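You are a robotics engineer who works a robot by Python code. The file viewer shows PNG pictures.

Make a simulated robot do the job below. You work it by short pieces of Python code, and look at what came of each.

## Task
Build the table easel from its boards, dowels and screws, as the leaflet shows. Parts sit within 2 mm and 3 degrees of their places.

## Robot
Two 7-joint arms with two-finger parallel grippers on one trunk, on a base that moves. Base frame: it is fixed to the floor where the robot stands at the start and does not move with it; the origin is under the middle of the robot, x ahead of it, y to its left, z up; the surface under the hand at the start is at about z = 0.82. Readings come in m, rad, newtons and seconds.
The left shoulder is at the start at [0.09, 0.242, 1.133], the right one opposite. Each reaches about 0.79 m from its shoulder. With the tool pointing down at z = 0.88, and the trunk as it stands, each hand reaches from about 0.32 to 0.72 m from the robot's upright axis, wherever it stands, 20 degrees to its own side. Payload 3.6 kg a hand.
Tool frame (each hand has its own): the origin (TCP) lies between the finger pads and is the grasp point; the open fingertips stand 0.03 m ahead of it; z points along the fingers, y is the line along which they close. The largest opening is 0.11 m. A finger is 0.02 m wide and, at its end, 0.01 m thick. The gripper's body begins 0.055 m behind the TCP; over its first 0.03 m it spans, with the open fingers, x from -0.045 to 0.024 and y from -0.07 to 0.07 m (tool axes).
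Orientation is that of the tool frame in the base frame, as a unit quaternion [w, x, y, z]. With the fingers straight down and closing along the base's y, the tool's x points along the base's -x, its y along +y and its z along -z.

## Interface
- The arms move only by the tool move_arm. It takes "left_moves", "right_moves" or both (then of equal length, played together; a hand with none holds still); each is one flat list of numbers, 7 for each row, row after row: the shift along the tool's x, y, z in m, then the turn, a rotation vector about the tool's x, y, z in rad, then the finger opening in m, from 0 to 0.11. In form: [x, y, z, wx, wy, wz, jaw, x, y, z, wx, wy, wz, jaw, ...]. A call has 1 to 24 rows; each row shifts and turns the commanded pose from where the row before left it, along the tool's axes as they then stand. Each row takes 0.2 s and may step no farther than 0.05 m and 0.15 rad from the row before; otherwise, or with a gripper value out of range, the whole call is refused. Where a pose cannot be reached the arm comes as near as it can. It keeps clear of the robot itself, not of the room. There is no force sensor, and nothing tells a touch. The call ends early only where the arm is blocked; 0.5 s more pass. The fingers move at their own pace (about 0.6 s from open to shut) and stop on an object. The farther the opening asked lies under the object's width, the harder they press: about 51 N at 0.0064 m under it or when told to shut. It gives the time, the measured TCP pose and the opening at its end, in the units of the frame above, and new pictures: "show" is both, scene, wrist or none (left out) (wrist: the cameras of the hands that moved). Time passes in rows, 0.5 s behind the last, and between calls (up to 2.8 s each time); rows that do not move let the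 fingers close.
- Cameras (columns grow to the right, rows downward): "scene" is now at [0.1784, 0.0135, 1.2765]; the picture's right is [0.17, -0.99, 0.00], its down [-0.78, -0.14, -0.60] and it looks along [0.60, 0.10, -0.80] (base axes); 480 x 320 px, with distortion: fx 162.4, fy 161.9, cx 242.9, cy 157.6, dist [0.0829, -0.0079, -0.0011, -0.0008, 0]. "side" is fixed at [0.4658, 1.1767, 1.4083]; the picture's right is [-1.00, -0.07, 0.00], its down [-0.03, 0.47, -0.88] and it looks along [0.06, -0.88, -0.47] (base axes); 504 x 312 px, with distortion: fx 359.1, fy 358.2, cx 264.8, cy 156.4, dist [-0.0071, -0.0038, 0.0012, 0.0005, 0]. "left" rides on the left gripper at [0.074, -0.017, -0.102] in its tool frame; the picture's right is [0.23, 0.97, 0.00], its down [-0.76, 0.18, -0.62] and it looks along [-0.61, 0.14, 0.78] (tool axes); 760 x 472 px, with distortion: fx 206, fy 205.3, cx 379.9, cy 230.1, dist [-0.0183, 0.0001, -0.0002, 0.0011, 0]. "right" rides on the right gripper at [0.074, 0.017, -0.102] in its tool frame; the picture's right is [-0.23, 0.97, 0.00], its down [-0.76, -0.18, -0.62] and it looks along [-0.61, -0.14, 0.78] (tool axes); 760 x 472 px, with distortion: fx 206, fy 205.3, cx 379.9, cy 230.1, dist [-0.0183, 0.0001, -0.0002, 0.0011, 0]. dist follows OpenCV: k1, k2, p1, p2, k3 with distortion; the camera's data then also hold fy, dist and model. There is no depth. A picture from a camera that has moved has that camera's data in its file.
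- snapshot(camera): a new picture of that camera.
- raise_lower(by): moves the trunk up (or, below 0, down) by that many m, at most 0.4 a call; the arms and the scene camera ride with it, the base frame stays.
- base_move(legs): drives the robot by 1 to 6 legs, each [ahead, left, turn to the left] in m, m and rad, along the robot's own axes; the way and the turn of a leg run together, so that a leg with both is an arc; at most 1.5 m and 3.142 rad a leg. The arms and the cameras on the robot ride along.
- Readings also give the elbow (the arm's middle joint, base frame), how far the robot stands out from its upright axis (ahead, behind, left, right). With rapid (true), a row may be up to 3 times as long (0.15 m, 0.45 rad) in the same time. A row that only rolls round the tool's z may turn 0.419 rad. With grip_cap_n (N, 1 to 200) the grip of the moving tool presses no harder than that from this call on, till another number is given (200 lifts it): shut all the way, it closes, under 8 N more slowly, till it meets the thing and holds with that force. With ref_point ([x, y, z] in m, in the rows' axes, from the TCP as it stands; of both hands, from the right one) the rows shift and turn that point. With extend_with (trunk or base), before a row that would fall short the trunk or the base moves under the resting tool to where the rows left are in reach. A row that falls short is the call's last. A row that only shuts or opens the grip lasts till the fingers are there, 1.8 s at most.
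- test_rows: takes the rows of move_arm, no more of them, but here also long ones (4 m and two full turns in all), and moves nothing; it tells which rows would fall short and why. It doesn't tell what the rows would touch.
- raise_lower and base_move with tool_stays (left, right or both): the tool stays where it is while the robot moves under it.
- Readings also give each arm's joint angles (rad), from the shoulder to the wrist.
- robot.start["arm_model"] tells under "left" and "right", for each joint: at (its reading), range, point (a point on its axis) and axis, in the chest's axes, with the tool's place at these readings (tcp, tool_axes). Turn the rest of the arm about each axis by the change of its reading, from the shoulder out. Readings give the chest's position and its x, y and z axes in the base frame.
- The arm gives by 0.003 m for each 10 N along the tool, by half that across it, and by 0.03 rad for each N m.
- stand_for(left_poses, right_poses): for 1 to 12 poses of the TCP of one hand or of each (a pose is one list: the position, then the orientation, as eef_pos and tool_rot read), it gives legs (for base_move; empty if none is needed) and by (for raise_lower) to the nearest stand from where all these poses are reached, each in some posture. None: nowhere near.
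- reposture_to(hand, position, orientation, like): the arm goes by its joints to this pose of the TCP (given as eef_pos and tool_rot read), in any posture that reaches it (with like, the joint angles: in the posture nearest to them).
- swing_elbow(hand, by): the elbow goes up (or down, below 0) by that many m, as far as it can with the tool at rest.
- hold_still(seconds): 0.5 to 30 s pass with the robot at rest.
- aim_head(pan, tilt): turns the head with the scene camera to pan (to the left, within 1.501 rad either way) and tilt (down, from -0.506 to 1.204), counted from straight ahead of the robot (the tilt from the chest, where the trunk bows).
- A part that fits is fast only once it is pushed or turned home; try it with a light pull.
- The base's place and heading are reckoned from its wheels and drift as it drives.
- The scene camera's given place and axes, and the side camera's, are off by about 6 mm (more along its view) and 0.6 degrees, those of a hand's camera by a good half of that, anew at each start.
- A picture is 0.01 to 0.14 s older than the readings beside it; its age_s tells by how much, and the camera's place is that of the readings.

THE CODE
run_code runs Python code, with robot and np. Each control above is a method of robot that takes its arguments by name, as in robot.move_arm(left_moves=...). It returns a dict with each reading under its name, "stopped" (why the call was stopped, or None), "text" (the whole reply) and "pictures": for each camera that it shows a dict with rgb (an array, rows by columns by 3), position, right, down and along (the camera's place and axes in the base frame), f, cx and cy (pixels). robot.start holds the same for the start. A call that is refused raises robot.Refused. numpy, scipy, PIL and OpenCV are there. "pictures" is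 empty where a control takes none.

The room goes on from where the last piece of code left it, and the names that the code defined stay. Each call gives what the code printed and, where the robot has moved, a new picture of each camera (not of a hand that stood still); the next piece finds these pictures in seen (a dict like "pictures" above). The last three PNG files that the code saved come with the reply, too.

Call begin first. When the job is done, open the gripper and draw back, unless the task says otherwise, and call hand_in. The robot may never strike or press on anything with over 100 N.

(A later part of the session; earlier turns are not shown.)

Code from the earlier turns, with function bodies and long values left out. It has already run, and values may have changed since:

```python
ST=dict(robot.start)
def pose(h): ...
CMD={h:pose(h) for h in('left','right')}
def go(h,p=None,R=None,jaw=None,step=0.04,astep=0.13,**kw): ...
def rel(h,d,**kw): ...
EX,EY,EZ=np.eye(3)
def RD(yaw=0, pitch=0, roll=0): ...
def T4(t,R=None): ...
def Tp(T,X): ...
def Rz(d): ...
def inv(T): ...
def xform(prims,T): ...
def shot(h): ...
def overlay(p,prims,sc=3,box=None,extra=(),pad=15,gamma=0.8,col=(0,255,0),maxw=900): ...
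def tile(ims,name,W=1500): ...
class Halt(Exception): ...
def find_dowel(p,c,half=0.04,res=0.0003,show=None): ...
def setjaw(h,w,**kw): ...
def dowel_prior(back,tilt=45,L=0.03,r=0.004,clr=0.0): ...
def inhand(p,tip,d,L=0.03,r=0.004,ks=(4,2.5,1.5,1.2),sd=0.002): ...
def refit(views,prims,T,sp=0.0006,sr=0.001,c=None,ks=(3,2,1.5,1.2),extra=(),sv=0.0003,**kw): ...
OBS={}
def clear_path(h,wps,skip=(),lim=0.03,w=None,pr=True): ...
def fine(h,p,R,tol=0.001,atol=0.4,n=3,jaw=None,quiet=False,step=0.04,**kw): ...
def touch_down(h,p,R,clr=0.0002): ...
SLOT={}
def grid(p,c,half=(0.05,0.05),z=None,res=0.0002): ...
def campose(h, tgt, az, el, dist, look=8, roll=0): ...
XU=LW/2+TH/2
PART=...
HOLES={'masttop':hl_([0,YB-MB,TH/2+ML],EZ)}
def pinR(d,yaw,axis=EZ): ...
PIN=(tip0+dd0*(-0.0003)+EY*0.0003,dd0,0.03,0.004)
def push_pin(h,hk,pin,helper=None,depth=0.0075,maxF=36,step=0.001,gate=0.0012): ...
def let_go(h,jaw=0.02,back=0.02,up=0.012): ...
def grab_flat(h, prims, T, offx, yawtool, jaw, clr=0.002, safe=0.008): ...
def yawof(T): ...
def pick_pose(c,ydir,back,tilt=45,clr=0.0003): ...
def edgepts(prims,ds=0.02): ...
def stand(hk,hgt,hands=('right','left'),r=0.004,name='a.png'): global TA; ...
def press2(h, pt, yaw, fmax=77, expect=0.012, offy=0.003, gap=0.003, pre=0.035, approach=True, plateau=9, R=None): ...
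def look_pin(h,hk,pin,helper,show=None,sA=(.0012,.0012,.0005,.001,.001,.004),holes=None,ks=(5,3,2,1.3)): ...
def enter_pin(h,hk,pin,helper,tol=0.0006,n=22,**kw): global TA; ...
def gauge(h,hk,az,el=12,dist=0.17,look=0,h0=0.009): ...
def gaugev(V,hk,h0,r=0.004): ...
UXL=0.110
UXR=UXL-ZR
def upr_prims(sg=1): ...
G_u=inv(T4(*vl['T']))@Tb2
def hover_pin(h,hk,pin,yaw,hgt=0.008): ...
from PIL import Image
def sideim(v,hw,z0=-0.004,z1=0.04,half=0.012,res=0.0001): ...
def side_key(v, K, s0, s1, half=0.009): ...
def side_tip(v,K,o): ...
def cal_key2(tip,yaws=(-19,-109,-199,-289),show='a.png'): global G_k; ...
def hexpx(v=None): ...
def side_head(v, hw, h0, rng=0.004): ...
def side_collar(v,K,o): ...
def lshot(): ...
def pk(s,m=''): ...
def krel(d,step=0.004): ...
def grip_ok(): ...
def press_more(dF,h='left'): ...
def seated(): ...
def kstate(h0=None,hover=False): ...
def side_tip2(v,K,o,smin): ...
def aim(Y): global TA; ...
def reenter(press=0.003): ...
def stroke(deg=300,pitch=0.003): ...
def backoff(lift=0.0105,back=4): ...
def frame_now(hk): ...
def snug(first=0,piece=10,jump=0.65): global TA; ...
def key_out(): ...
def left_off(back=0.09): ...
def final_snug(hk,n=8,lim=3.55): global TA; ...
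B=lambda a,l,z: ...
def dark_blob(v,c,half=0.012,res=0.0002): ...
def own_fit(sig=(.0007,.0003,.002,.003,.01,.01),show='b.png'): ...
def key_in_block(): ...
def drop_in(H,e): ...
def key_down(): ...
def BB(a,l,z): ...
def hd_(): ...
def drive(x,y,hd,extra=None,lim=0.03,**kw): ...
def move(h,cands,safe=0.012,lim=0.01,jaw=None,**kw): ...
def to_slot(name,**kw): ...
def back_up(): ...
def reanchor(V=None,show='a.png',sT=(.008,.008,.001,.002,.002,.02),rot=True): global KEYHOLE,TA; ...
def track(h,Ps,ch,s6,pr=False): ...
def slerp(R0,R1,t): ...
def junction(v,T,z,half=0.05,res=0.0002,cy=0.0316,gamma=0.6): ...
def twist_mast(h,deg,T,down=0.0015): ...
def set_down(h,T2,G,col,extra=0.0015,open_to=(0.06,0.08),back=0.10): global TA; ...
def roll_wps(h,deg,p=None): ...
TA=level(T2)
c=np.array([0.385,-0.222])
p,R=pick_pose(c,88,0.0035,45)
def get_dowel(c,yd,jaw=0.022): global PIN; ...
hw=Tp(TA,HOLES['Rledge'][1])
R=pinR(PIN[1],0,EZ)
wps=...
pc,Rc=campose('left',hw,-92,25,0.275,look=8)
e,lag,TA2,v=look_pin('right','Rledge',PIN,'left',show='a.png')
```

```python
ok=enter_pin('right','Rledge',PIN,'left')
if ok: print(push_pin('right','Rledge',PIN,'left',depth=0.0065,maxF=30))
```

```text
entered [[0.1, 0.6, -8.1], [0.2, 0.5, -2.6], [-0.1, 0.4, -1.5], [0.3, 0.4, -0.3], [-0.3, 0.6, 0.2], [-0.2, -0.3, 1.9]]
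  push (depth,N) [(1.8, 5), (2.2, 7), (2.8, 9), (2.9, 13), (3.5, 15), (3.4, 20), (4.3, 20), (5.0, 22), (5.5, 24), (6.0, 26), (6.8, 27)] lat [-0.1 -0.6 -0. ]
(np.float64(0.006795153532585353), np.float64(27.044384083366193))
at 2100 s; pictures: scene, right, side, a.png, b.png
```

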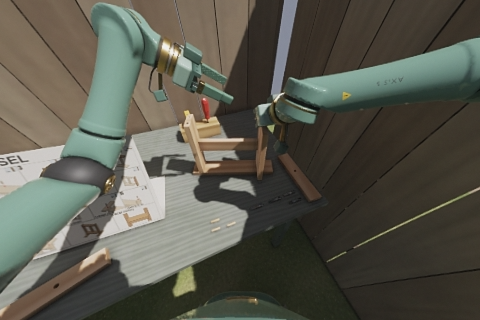

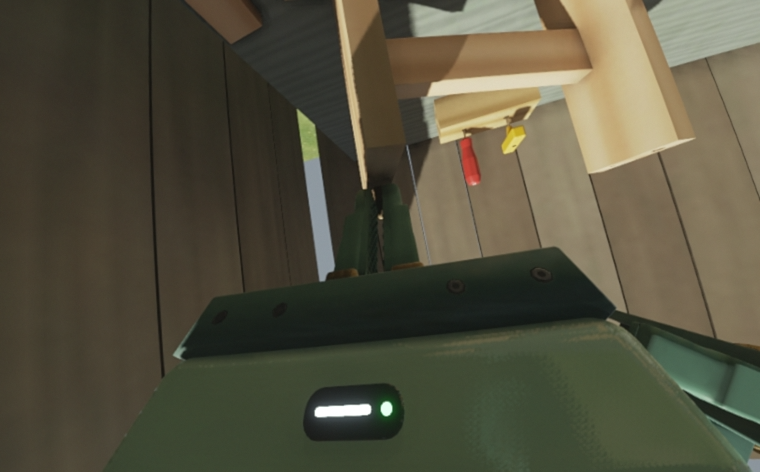

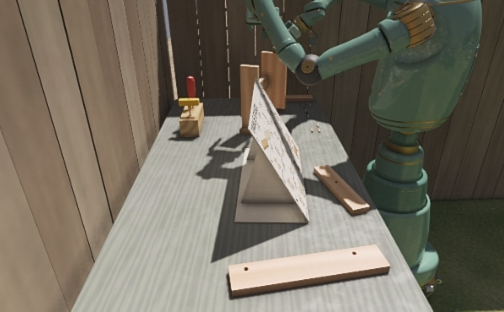

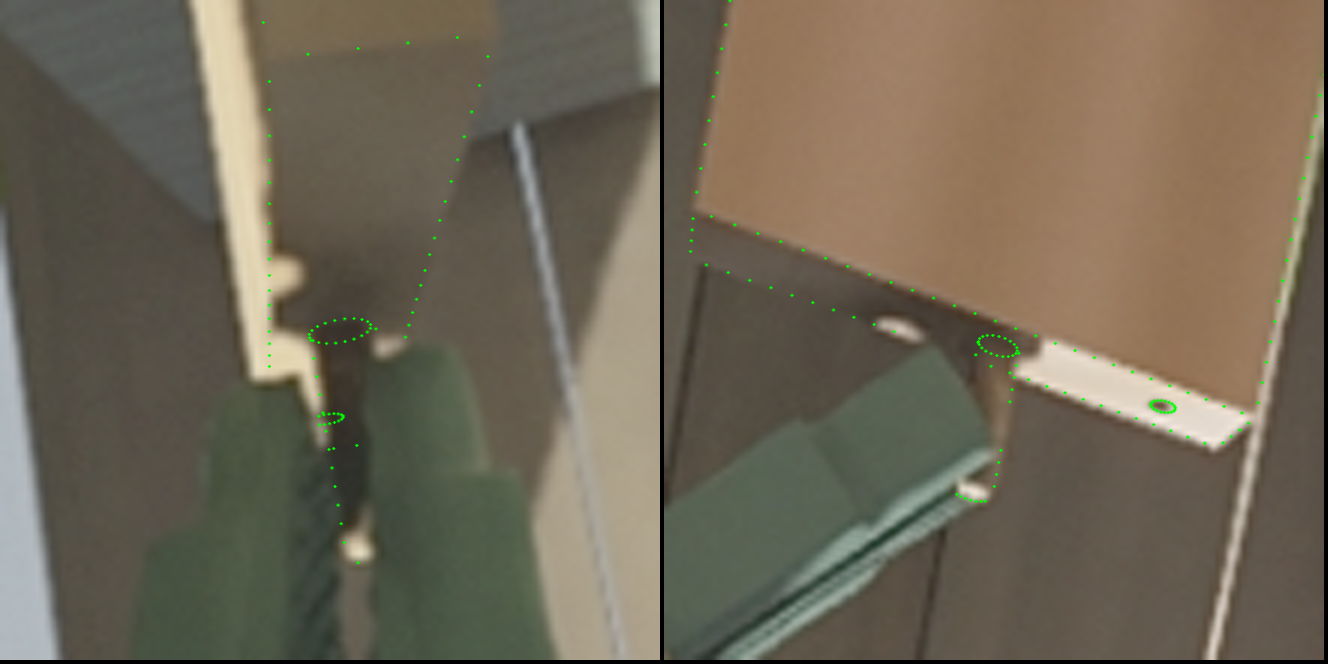

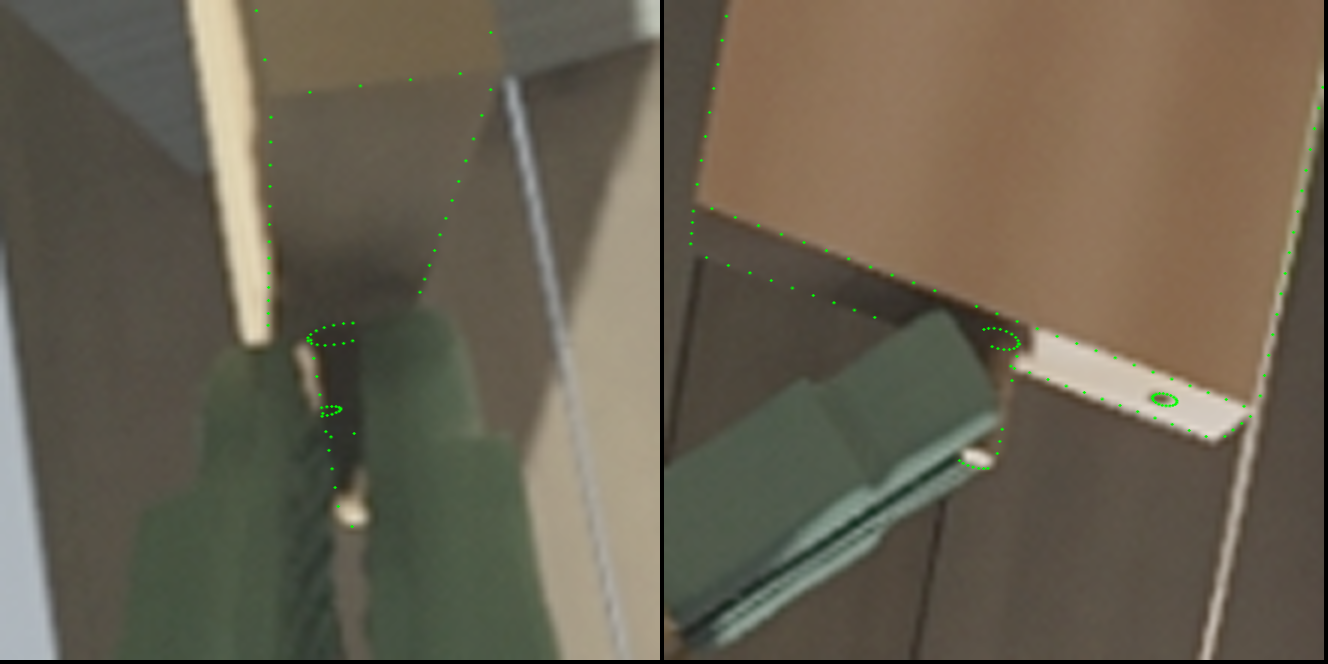

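```python
let_go('right');top,hg=stand('Rledge',0.023);print(top,hg)
hw2=Tp(TA,HOLES['Rrail'][1]);pc,Rc=campose('left',hw2,-88,30,0.28,look=8);print(pc)
move('left',[[(pc,Rc)],[(pc+[0,0,0.03],Rc)]],jaw=0.1)
rel('right',[0,0,0.04],quiet=True,check=False)
print(press2('right',top,-70,fmax=76,expect=hg-0.0087))
top2,hg2=stand('Rledge',0.009,hands=('right','left'),name='b.png');print(hg2)
```

```text
fit: pts [(260, 307), (85, 99)] med px 0.25
  frame [0.3 0.5 0.2] [-0.01 -0.01  0.19] sd [0.3 0.3 0.2]
 fit: pts [(33, 38), (36, 38)] med px 0.36
  stand [-0.3082 -0.0232 22.9221 -0.1267  0.5426] [0.1733 0.1831 0.1777 0.2829 0.3079]
[ 0.5498 -0.3759  1.1054] 0.022922124219279336
[ 0.6198 -0.0128  1.2174]
ok, clearance 0.051
left at [ 0.6236 -0.0131  1.2181] [ 1.155  0.719 -0.279  1.337  2.445 -2.211 -0.04 ] elb [0.3908, 0.1879, 1.1641] clear 0.117 leaflet w 0.0993
  press fmax [(-2.0, 1), (-0.4, 0), (0.8, 6), (1.0, 15), (1.0, 25), (2.5, 30), (3.8, 36), (5.8, 39), (7.6, 43), (7.9, 52), (8.4, 55), (10.0, 54), (10.8, 55), (10.9, 59), (11.2, 63), (11.5, 66), (13.1, 65), (13.5, 68), (14.1, 70), (14.1, 75), (14.1, 79)]
(np.float64(0.014147364457480771), np.float64(78.81652726934605))
 fit: pts [(199, 229), (277, 287)] med px 0.15
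  frame [-0.7 -0.3  0.1] [-0.01  0.02 -0.24] sd [0.3 0.3 0.2]
 fit: pts [(7, 9), (38, 38)] med px 0.27
  stand [-0.7767  0.0284  8.9136 -0.5189  0.4707] [0.2988 0.2524 0.4457 0.6469 0.4325]
0.00891364428860767
at 2122 s; pictures: scene, right, left, side, a.png, b.png
```

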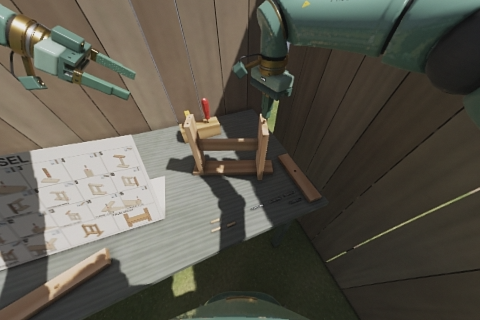

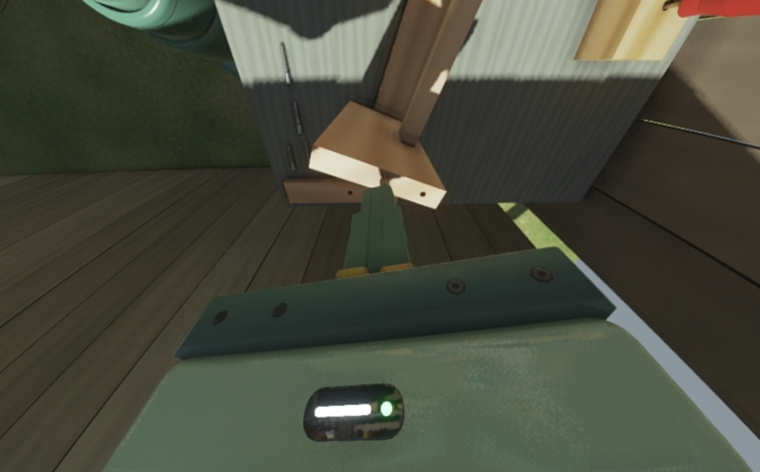

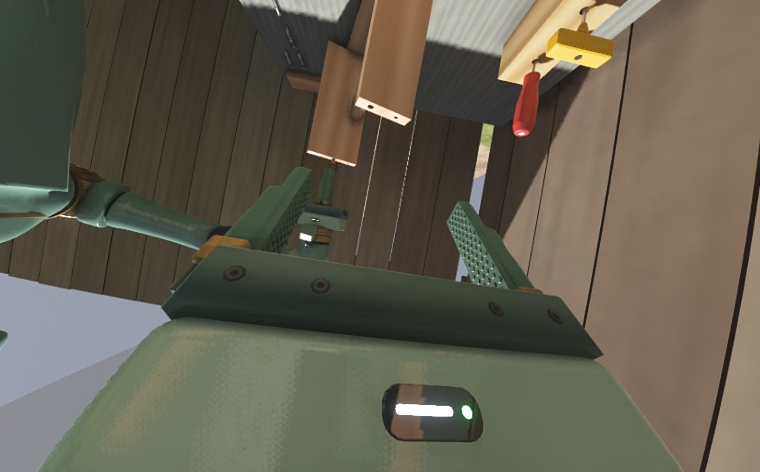

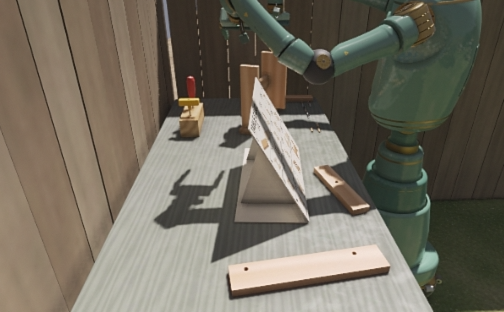

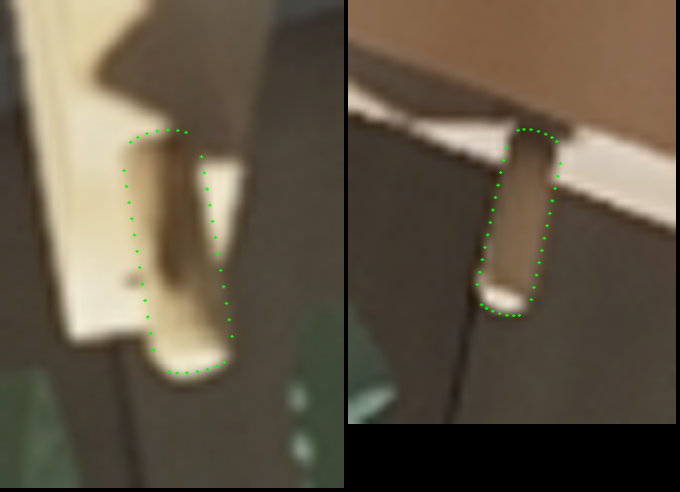

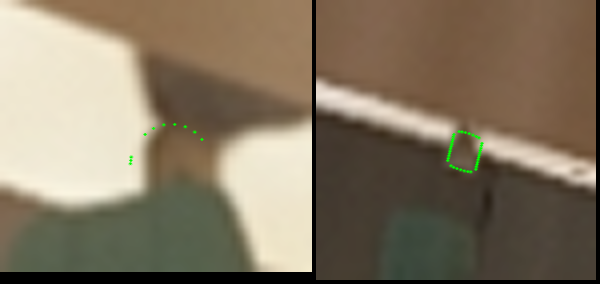

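```python
rel('right',[0,0,0.04],quiet=True,check=False);im=gauge('right','Rledge',-30,el=20,dist=0.18,look=6);Image.fromarray(im).save('b.png')
PROUD=0.0097
def add_dowel(part,hk):
    c,n=HOLES[hk][1:3];PART[part]=PART[part]+[('cyl',c.copy(),c+n*PROUD,0.004)]
add_dowel('ledge','Rledge')
p,R=pick_pose(SLOT['d3'],96.7,0.0085,45)
move('right',[[([0.40,-0.39,1.17],RD(-35,35)),([0.35,-0.38,1.14],RD(-50,10)),([0.35,-0.30,1.0],RD(-85,-30)),(p+[0,0,0.05],R),(p+[0,0,0.02],R)]],jaw=0.022)
v=shot('right');print(find_dowel(v,SLOT['d3'],half=0.024));Image.fromarray(grid(v,SLOT['d3'],half=(0.025,0.03),res=0.0001)).save('a.png')
```

```text
gauge Rledge [-0.45  1.69 -0.04  2.62 -0.34  1.65 10.48] 0.2
ok, clearance 0.04
right at [ 0.3548 -0.2381  0.8711] [ 1.079  0.49  -1.642  1.681 -1.693  0.874 -1.25 ] elb [0.2089, -0.5924, 1.0965] clear 0.073 asm w 0.0218
(array([ 0.3541, -0.2152]), np.float64(96.67567198511802), 31.5, 235)
at 2132 s; pictures: scene, right, side, b.png, a.png
```

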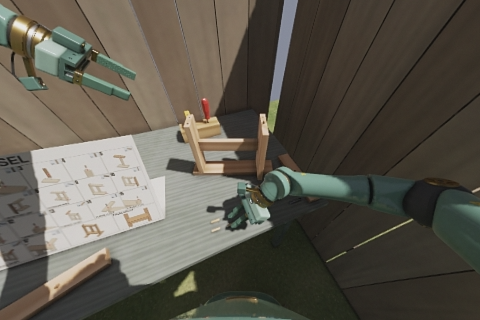

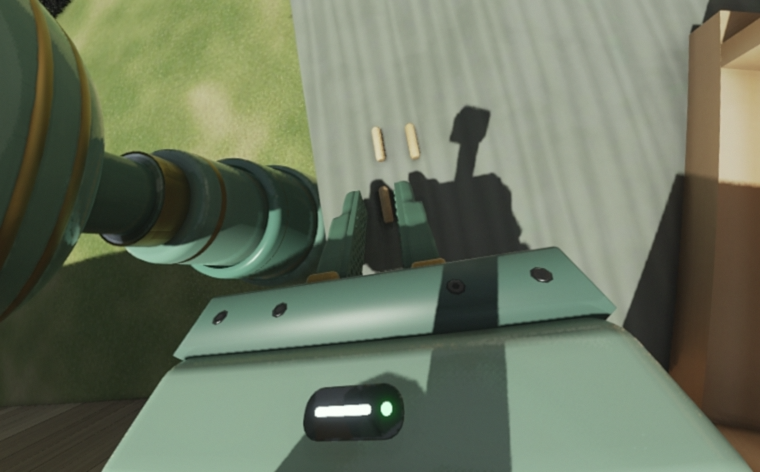

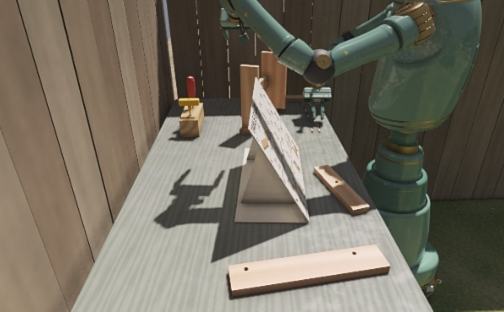

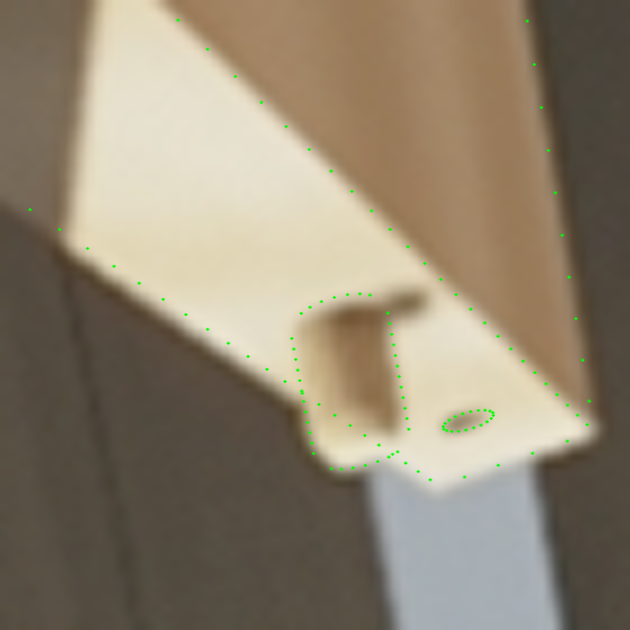

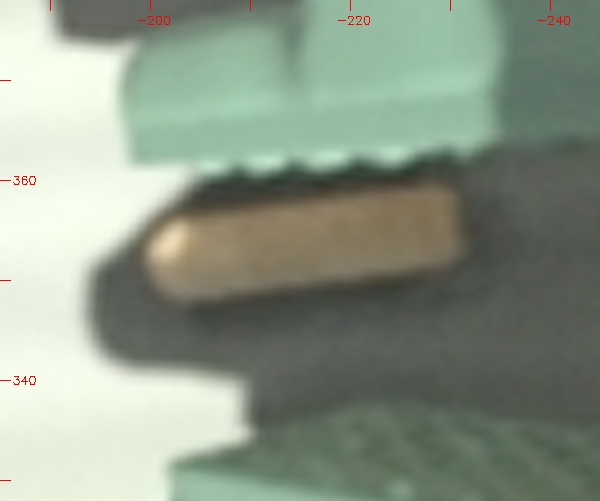

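```python
get_dowel([0.3541,-0.2156],96.7)
hw=Tp(TA,HOLES['Rrail'][1]);R=pinR(PIN[1],5,EZ)
wps=[([0.34,-0.29,1.02],RD(-88,-25)),([0.37,-0.30,1.16],RD(-45,10)),([0.46,-0.22,1.18],RD(-5,35)),(hw+[0,0,0.04]-R@PIN[0],R)];clear_path('right',wps,lim=0.04)
move('right',[wps]);hover_pin('right','Rrail',PIN,5)
e,lag,TA2,v=look_pin('right','Rrail',PIN,'left',show='a.png');print(e*1000,lag*1000)
```

```text
width 0.0062 0.0062
 fit: pts [(18, 18)] med px 0.23
  inhand [-0.237   0.2381 -0.911 ] [0.1618 0.1133 8.9702]
(array([0.0096, 0.0002, 0.0438]), array([ 0.7071, -0.0009,  0.7071]), 0.03, 0.004)
  near {'other': (0.02, 'hand', [0.58, -0.14, 1.16])}
ok, clearance 0.02
right at [ 0.5828 -0.1353  1.1565] [ 2.023 -0.239 -1.906  1.255 -2.22   1.185 -2.096] elb [0.3038, -0.3915, 1.3574] clear 0.201 asm w 0.0062
  near {'other': (0.013, 'hand', [0.58, -0.14, 1.15])}
  near {'other': (0.01, 'hand', [0.58, -0.14, 1.13])}
[ 2.722   0.9877 -9.0206] [-1.9439 -0.5789  0.9269]
at 2146 s; pictures: scene, right, side, b.png, a.png
```

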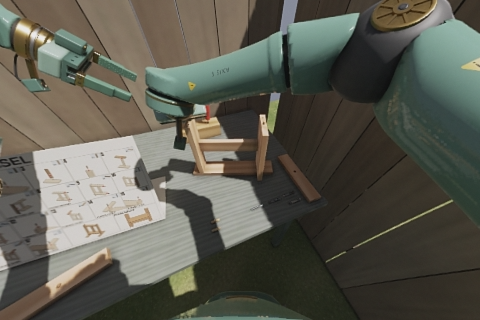

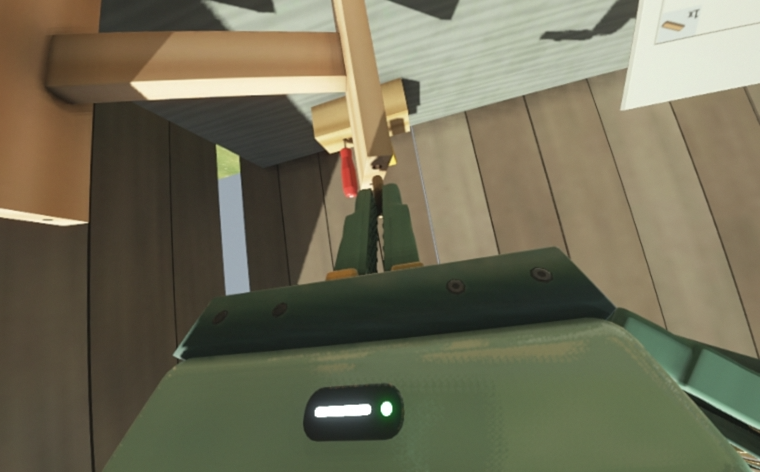

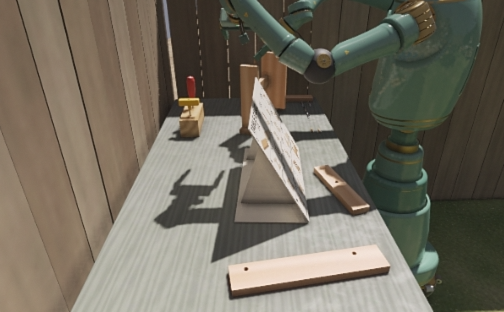

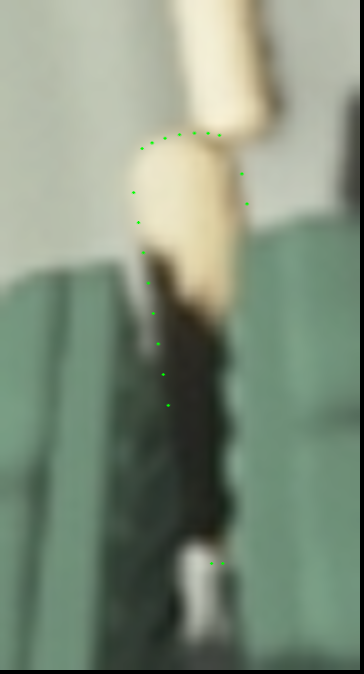

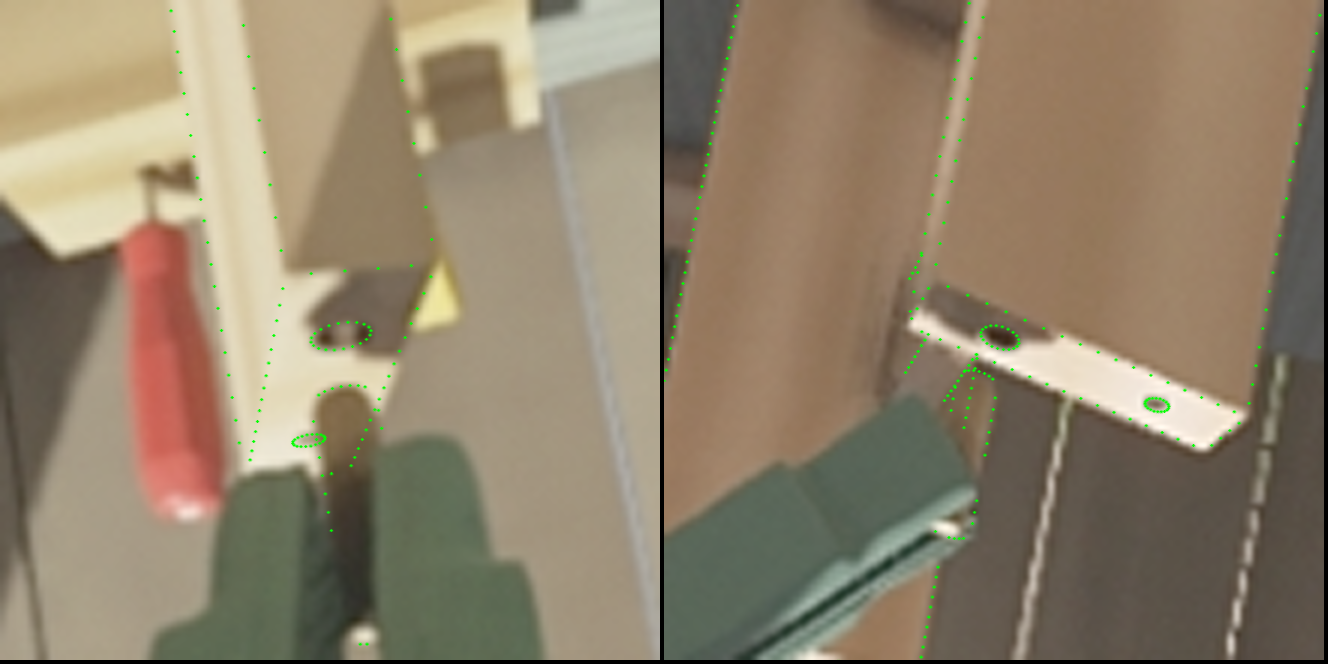

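```python
move('left',[[(CMD['left'][0]+[0.012,0.02,0.003],None)]],safe=0.005)
ok=enter_pin('right','Rrail',PIN,'left')
if ok: print(push_pin('right','Rrail',PIN,'left',depth=0.0065,maxF=30))
```

```text
ok, clearance 0.031
left at [0.6326 0.0067 1.2218] [ 1.18   0.733 -0.288  1.253  2.471 -2.248 -0.082] elb [0.3892, 0.1934, 1.1769] clear 0.123 leaflet w 0.0993
  entered [[2.7, 0.9, -9.0], [0.2, 1.6, -3.3], [0.2, -1.2, -1.3], [0.2, 0.4, -2.2], [-0.1, 0.0, -0.2], [0.1, -0.0, -0.2], [0.9, 0.6, 1.1]]
  push (depth,N) [(2.4, -1), (2.9, 1), (3.2, 4), (3.7, 6), (4.1, 9), (4.2, 13), (4.5, 16), (5.3, 17), (6.6, 15)] lat [-0.7 -0.5  0. ]
(np.float64(0.006620064073916801), np.float64(15.439667420971917))
at 2154 s; pictures: scene, right, left, side, a.png, b.png
```

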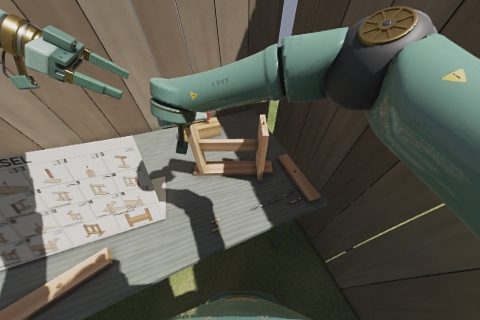

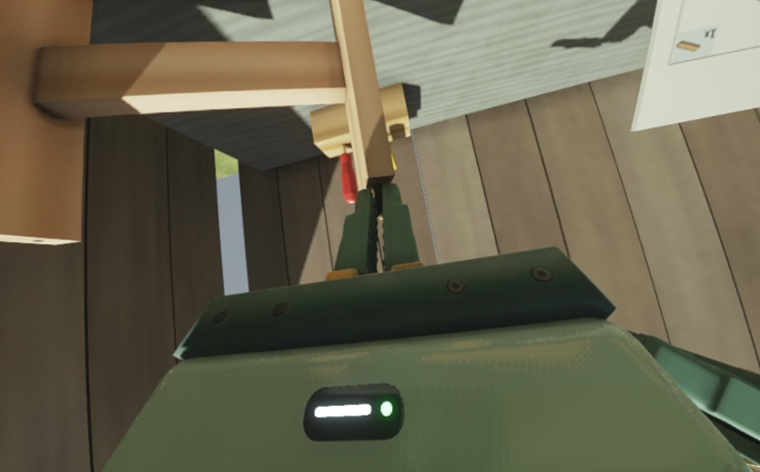

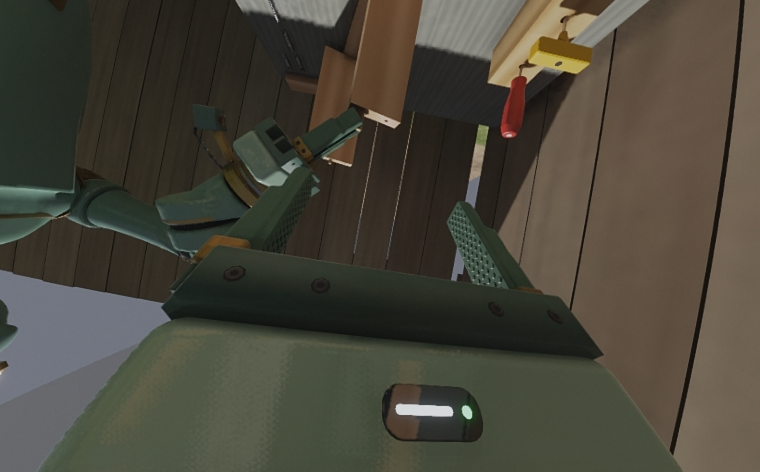

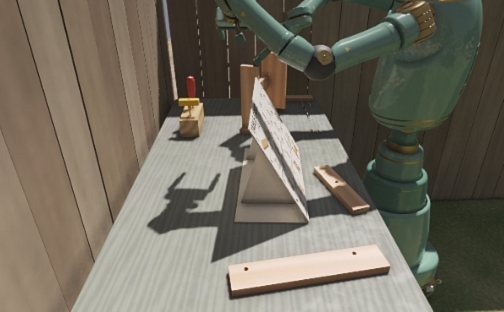

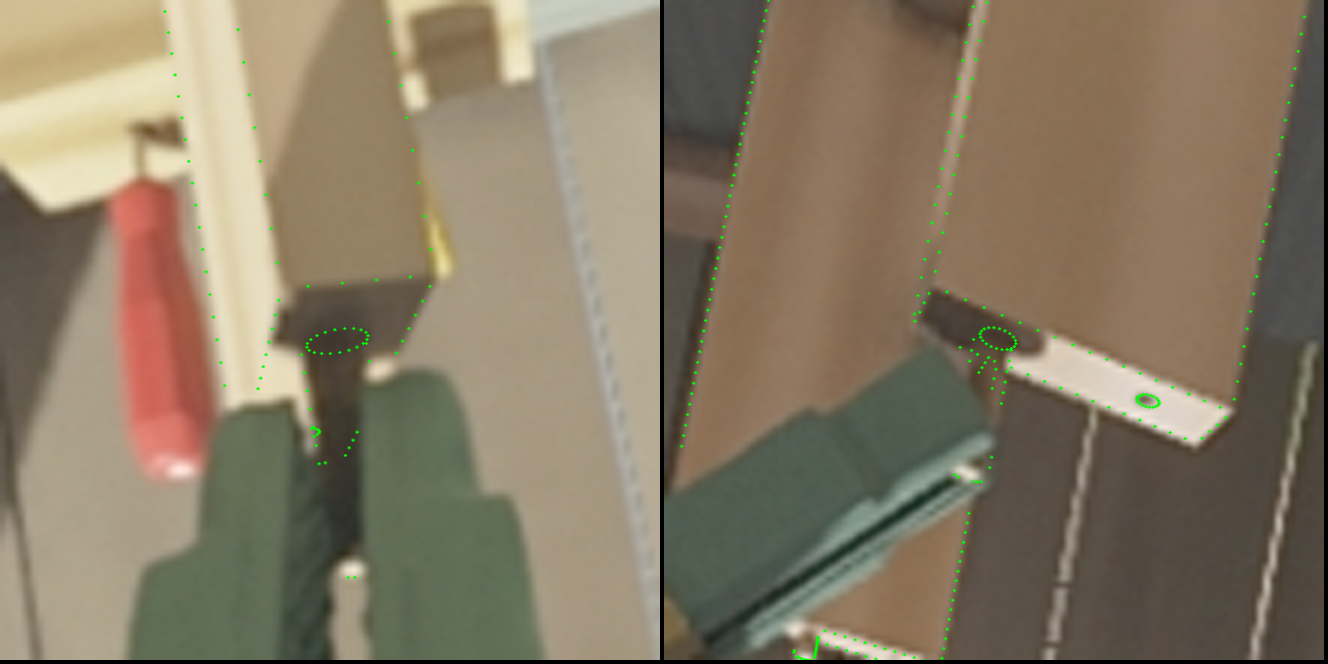

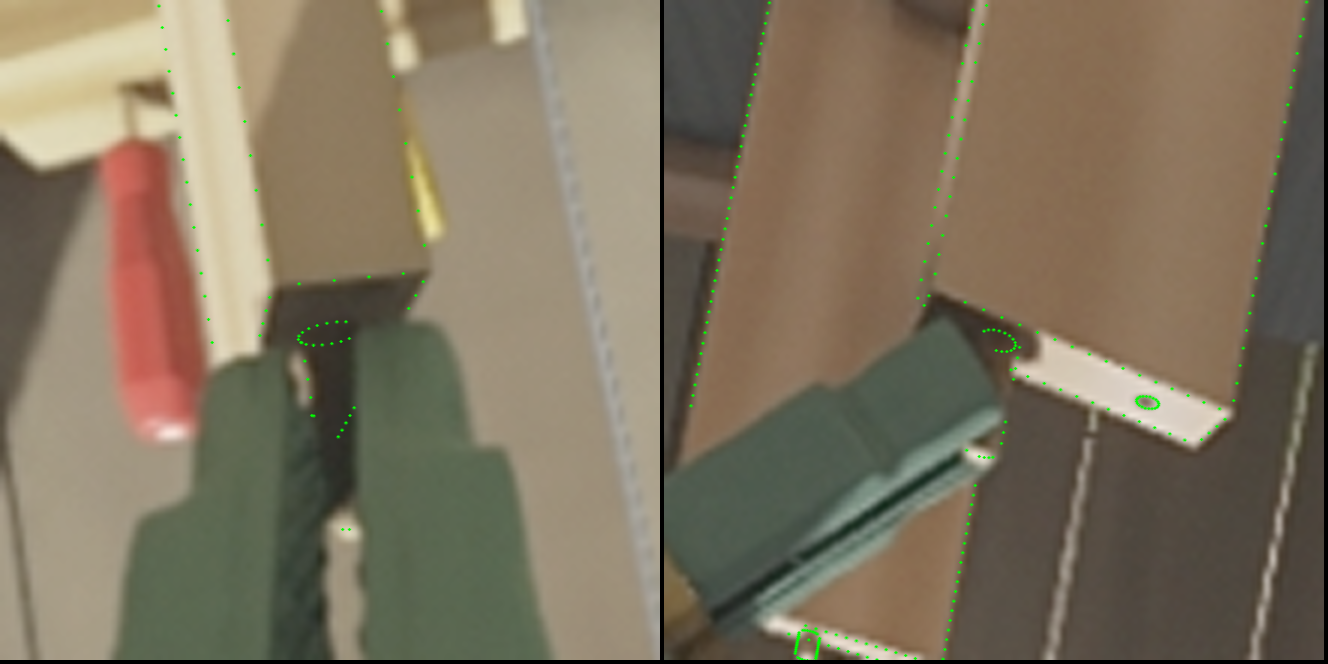

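```python
let_go('right');top,hg=stand('Rrail',0.0235);print(top,hg)
move('right',[[([0.50,-0.22,1.19],RD(0,40)),([0.47,-0.36,1.20],RD(15,45))]],jaw=0.1)
P=top+[0,0,0.075];move('left',[[([0.61,-0.08,1.22],RD(-70,20)),(P,RD(-60,0))]],jaw=0.0)
print(press2('left',top,-60,fmax=76,expect=hg-0.0087))
rel('left',[0,0,0.04],quiet=True,check=False)
pc,Rc=campose('left',hw,-70,20,0.18,look=6);move('left',[[(pc+[0,0,0.02],slerp(CMD['left'][1],Rc,0.6)),(pc,Rc)]],jaw=0.1)
Image.fromarray(gaugev([shot('left')],'Rrail',0.0097)).save('b.png')
```

```text
fit: pts [(258, 313), (238, 251)] med px 0.19
  frame [-0.  -1.   0.1] [-0.01 -0.01  0.08] sd [0.3 0.3 0.2]
 fit: pts [(35, 38), (34, 38)] med px 0.18
  stand [-0.0636  0.1356 24.4325  0.2984  0.3729] [0.1504 0.2003 0.1468 0.246  0.3395]
[ 0.6037 -0.1372  1.1069] 0.024432470832892978
ok, clearance 0.053
right at [ 0.4691 -0.3622  1.2033] [ 2.196  0.663 -1.92   2.129 -2.231  1.068 -2.264] elb [0.1905, -0.6413, 1.3896] clear 0.116 fenceR w 0.1002
ok, clearance 0.072
left at [ 0.6028 -0.1399  1.1828] [ 1.679  0.424 -1.218  1.213  2.423 -2.477  0.93 ] elb [0.437, 0.0779, 1.28] clear 0.173 leaflet w 0.0
  press fmax [(-1.5, -1), (-0.5, 0), (0.4, 7), (2.5, 10), (2.1, 22), (5.0, 22), (6.1, 28), (6.0, 38), (8.6, 40), (9.3, 47), (10.4, 54), (10.5, 58), (10.7, 61), (12.2, 61), (12.9, 63), (13.6, 65), (13.9, 68), (15.2, 68), (15.3, 72), (15.4, 76)]
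(np.float64(0.015371578711255385), np.float64(76.28109069532154))
ok, clearance 0.025
left at [ 0.6036 -0.0813  1.1616] [ 0.74   0.682 -0.178  1.792  1.897 -1.506 -0.051] elb [0.3353, 0.1939, 1.0769] clear 0.088 leaflet w 0.0998
  gauge Rrail [-0.39  0.93 -0.08 -1.15  0.55 -1.44 10.08] 0.17
at 2181 s; pictures: scene, right, left, side, a.png, b.png
```

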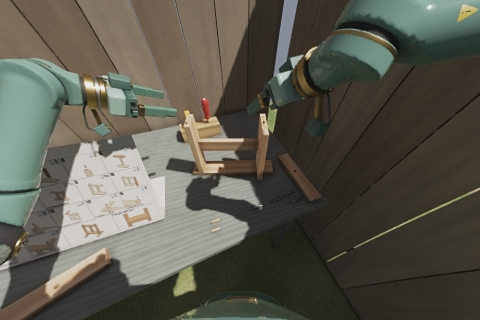

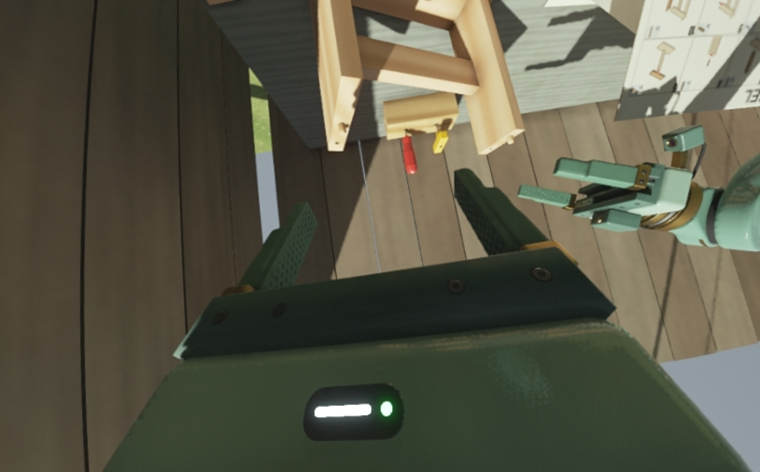

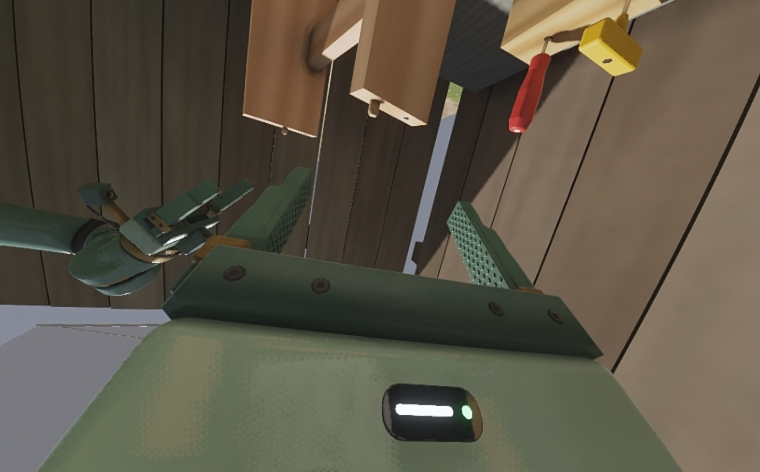

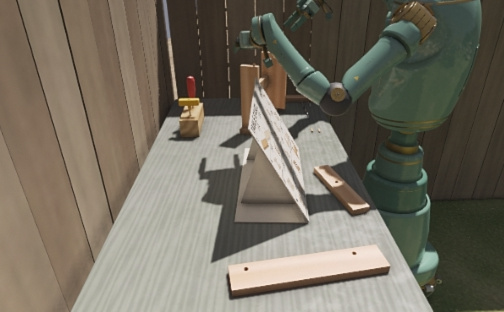

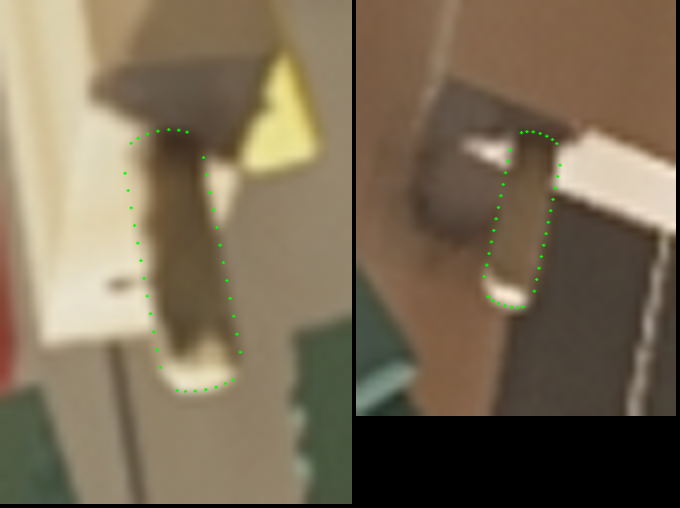

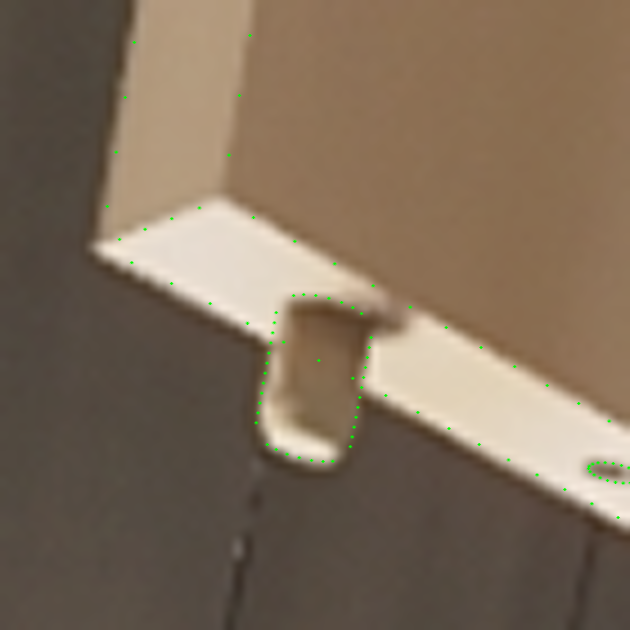

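```python
add_dowel('rail','Rrail');print(G_u.round(3),XU,UXL,UXR)
move('left',[[([0.58,-0.06,1.22],RD(-55,45)),(BB(0.47,0.17,1.22),RD(hd_()-20,25))]],jaw=0.09)
drive(0.035,0.25,-5)
T_u1=OBS['u1'][0][1]@T4([0,0,0],Rz(180));print(T_u1.round(3))
cu=T_u1[:3,3]
move('left',[[([0.48,0.50,1.21],RD(-60,10)),([0.44,0.58,1.12],RD(-120,0)),([cu[0],cu[1],1.0],RD(-164.7,0))]],jaw=0.09)
v=shot('left');T_u1=refit([v],upr_prims(1),T_u1,sp=[0.01,0.01,0.0003],sr=[3e-4,3e-4,0.03],ks=(14,8,4,2.5,1.5));print(T_u1.round(4),yawof(T_u1))
tile([overlay(v,xform(upr_prims(1),T_u1),maxw=900)],'a.png')
```

```text
[[ 1.     0.001  0.003  0.014]
 [ 0.001 -1.     0.001  0.   ]
 [ 0.003 -0.001 -1.     0.024]
 [ 0.     0.     0.     1.   ]] 0.13105 0.11 -0.13480000000000003
ok, clearance 0.082
left at [ 0.5097 -0.1201  1.2195] [ 1.625  0.757 -1.056  2.03   2.175 -2.182  1.618] elb [0.4072, 0.1782, 1.2614] clear 0.174 leaflet w 0.09
  drive clearance 0.085 leaflet
base [0.0342, 0.2592, -0.073] None {}
[[-0.963  0.27   0.     0.411]
 [-0.27  -0.963  0.     0.594]
 [ 0.     0.     1.     0.829]
 [ 0.     0.     0.     1.   ]]
ok, clearance 0.096
left at [0.4134 0.5935 0.9983] [ 0.583  1.302 -0.613  2.173  1.974 -1.979 -1.412] elb [0.1939, 0.7854, 1.1839] clear 0.177 leaflet w 0.09
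 fit: pts [(147, 150)] med px 0.09
[[-0.9585  0.285  -0.      0.402 ]
 [-0.285  -0.9585  0.      0.6027]
 [-0.      0.      1.      0.8293]
 [ 0.      0.      0.      1.    ]] -163.4395899679384
at 2195 s; pictures: scene, right, left, side, a.png
```

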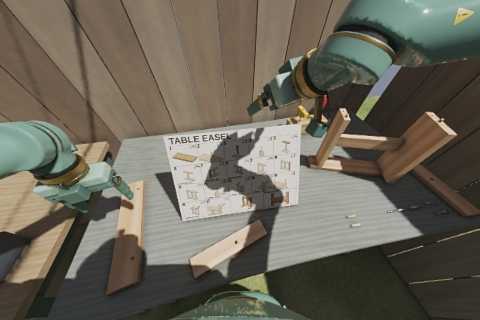

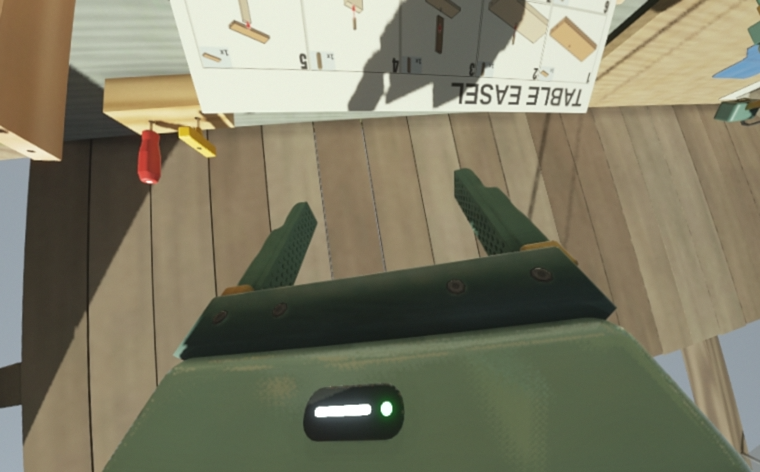

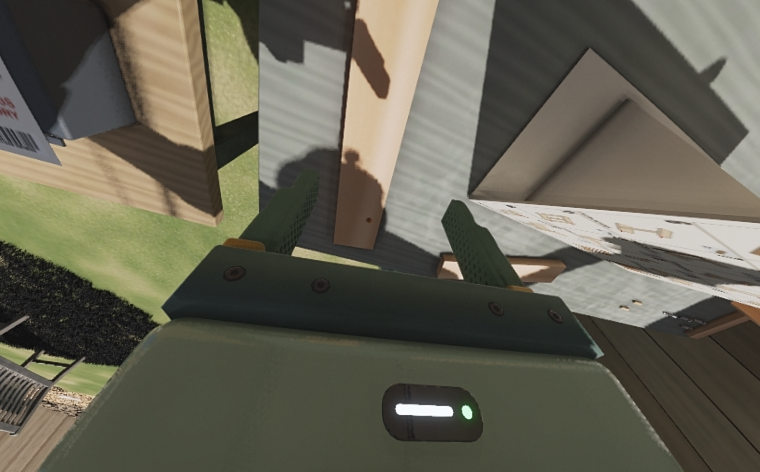

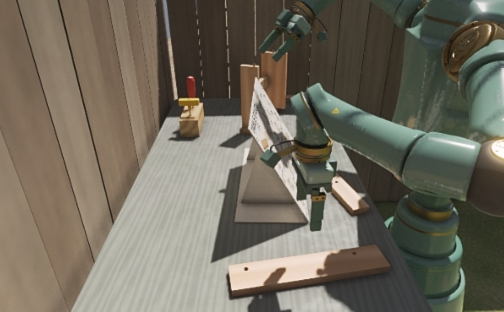

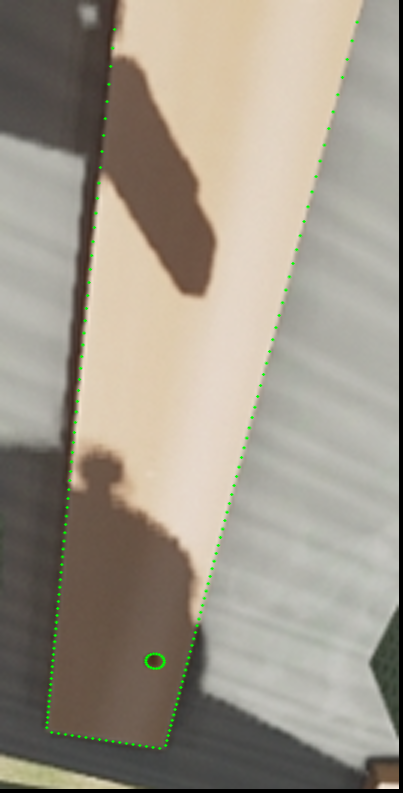

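```python
OBS.pop('u1');UP=upr_prims(1)
G_u=grab_flat('left',UP,T_u1,-0.0124,-164,0.09);print(G_u.round(4))
rel('left',[0,0,0.04],step=0.01,quiet=True,check=False)
v=shot('left');Tb=refit([v],UP,T4(*v['T'])@G_u,sp=[0.001,0.001,0.001],sr=[.01,.01,.005]);print(refit.x*1000,ST['left_width']);G_u=inv(T4(*v['T']))@Tb
tile([overlay(v,xform(UP,Tb),maxw=900)],'a.png')
```

```text
left fine err [0.  0.5 0.4] 0.05 deg iters 1
 fit: pts [(41, 43)] med px 0.08
  width 0.0676 moved [ 0.0726 -0.2454  0.0294 -0.0013  0.0023 -1.1122]
[[-1.     -0.0014  0.0002 -0.0104]
 [-0.0014  1.     -0.0008  0.0003]
 [-0.0002 -0.0008 -1.      0.0241]
 [ 0.      0.      0.      1.    ]]
 fit: pts [(42, 43)] med px 0.08
[-0.0067  0.023   0.025  -0.4033  1.1494 -0.6645] 0.0676
at 2199 s; pictures: scene, left, side, a.png
```

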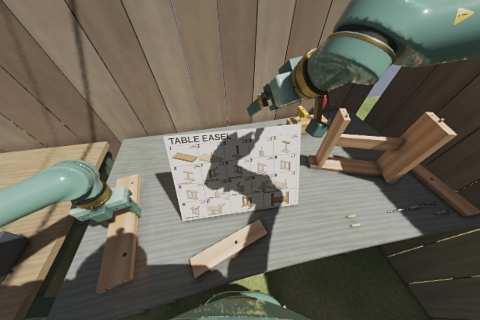

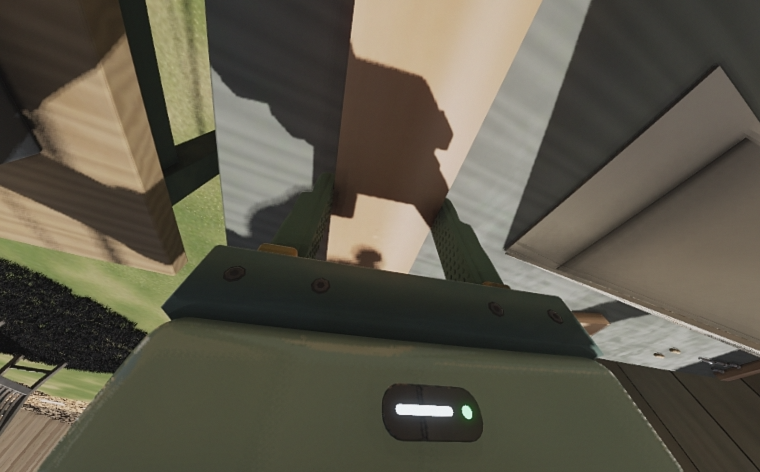

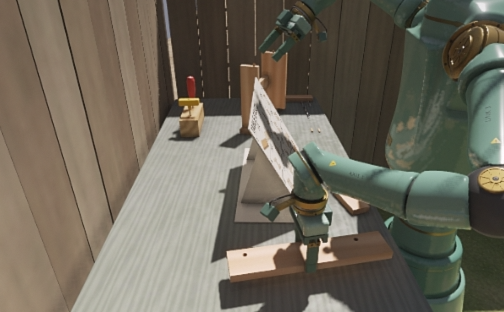

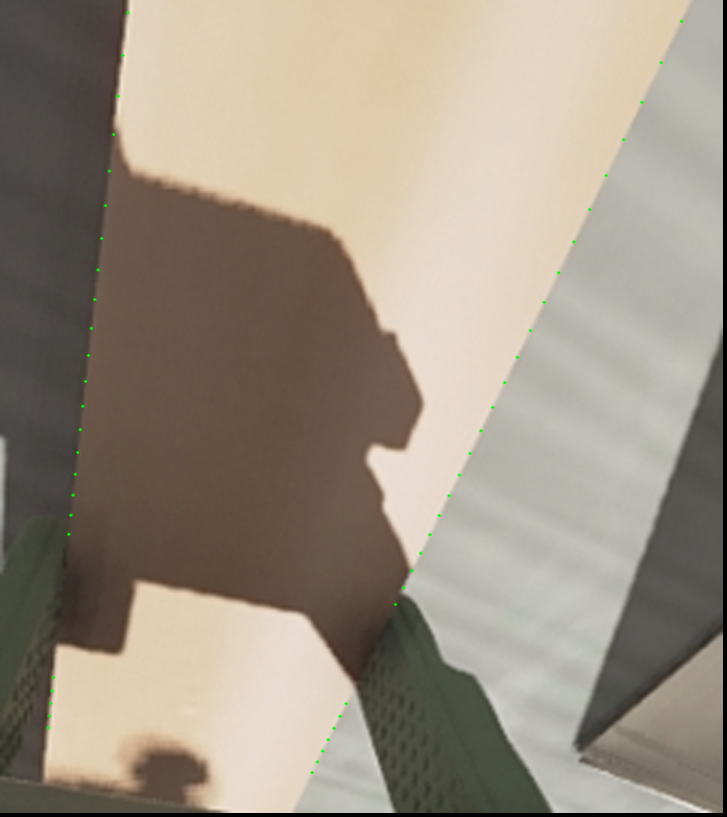

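```python
p0=CMD['left'][0]
move('left',[[(np.r_[p0[:2]+[0.02,0],1.05],None),([0.48,0.58,1.19],RD(-150,0)),(BB(0.52,0.226,1.19),RD(hd_()-68,0))]])
X=Tp(T4(*pose('left'))@G_u,edgepts(UP[:1]))
drive(0.035,-0.16,-35,extra=X)
V=[shot('left'),shot('right')];ex=xform(UP[:1],T4(*V[0]['T'])@G_u)
for v in V: v['occ']=v['occ']+ex
reanchor(V,sT=(.01,.01,.001,.002,.002,.02))
```

```text
ok, clearance 0.067
left at [0.5678 0.4451 1.1948] [ 1.997  0.677 -1.646  1.485  2.555 -2.142  0.372] elb [0.369, 0.6489, 1.3322] clear 0.237 leaflet w 0.0676
  drive clearance 0.068 leaflet
base [0.0326, -0.1603, -0.613] None {}
 fit: pts [(12, 12), (410, 435)] med px 0.19
  frame [1.8 0.8 0.3] [-0.05  0.04  0.14] sd [0.4 0.5 0.4]
  shift [1.8 0.9 0. ] turn 0.14
at 2210 s; pictures: scene, right, left, side, a.png
```

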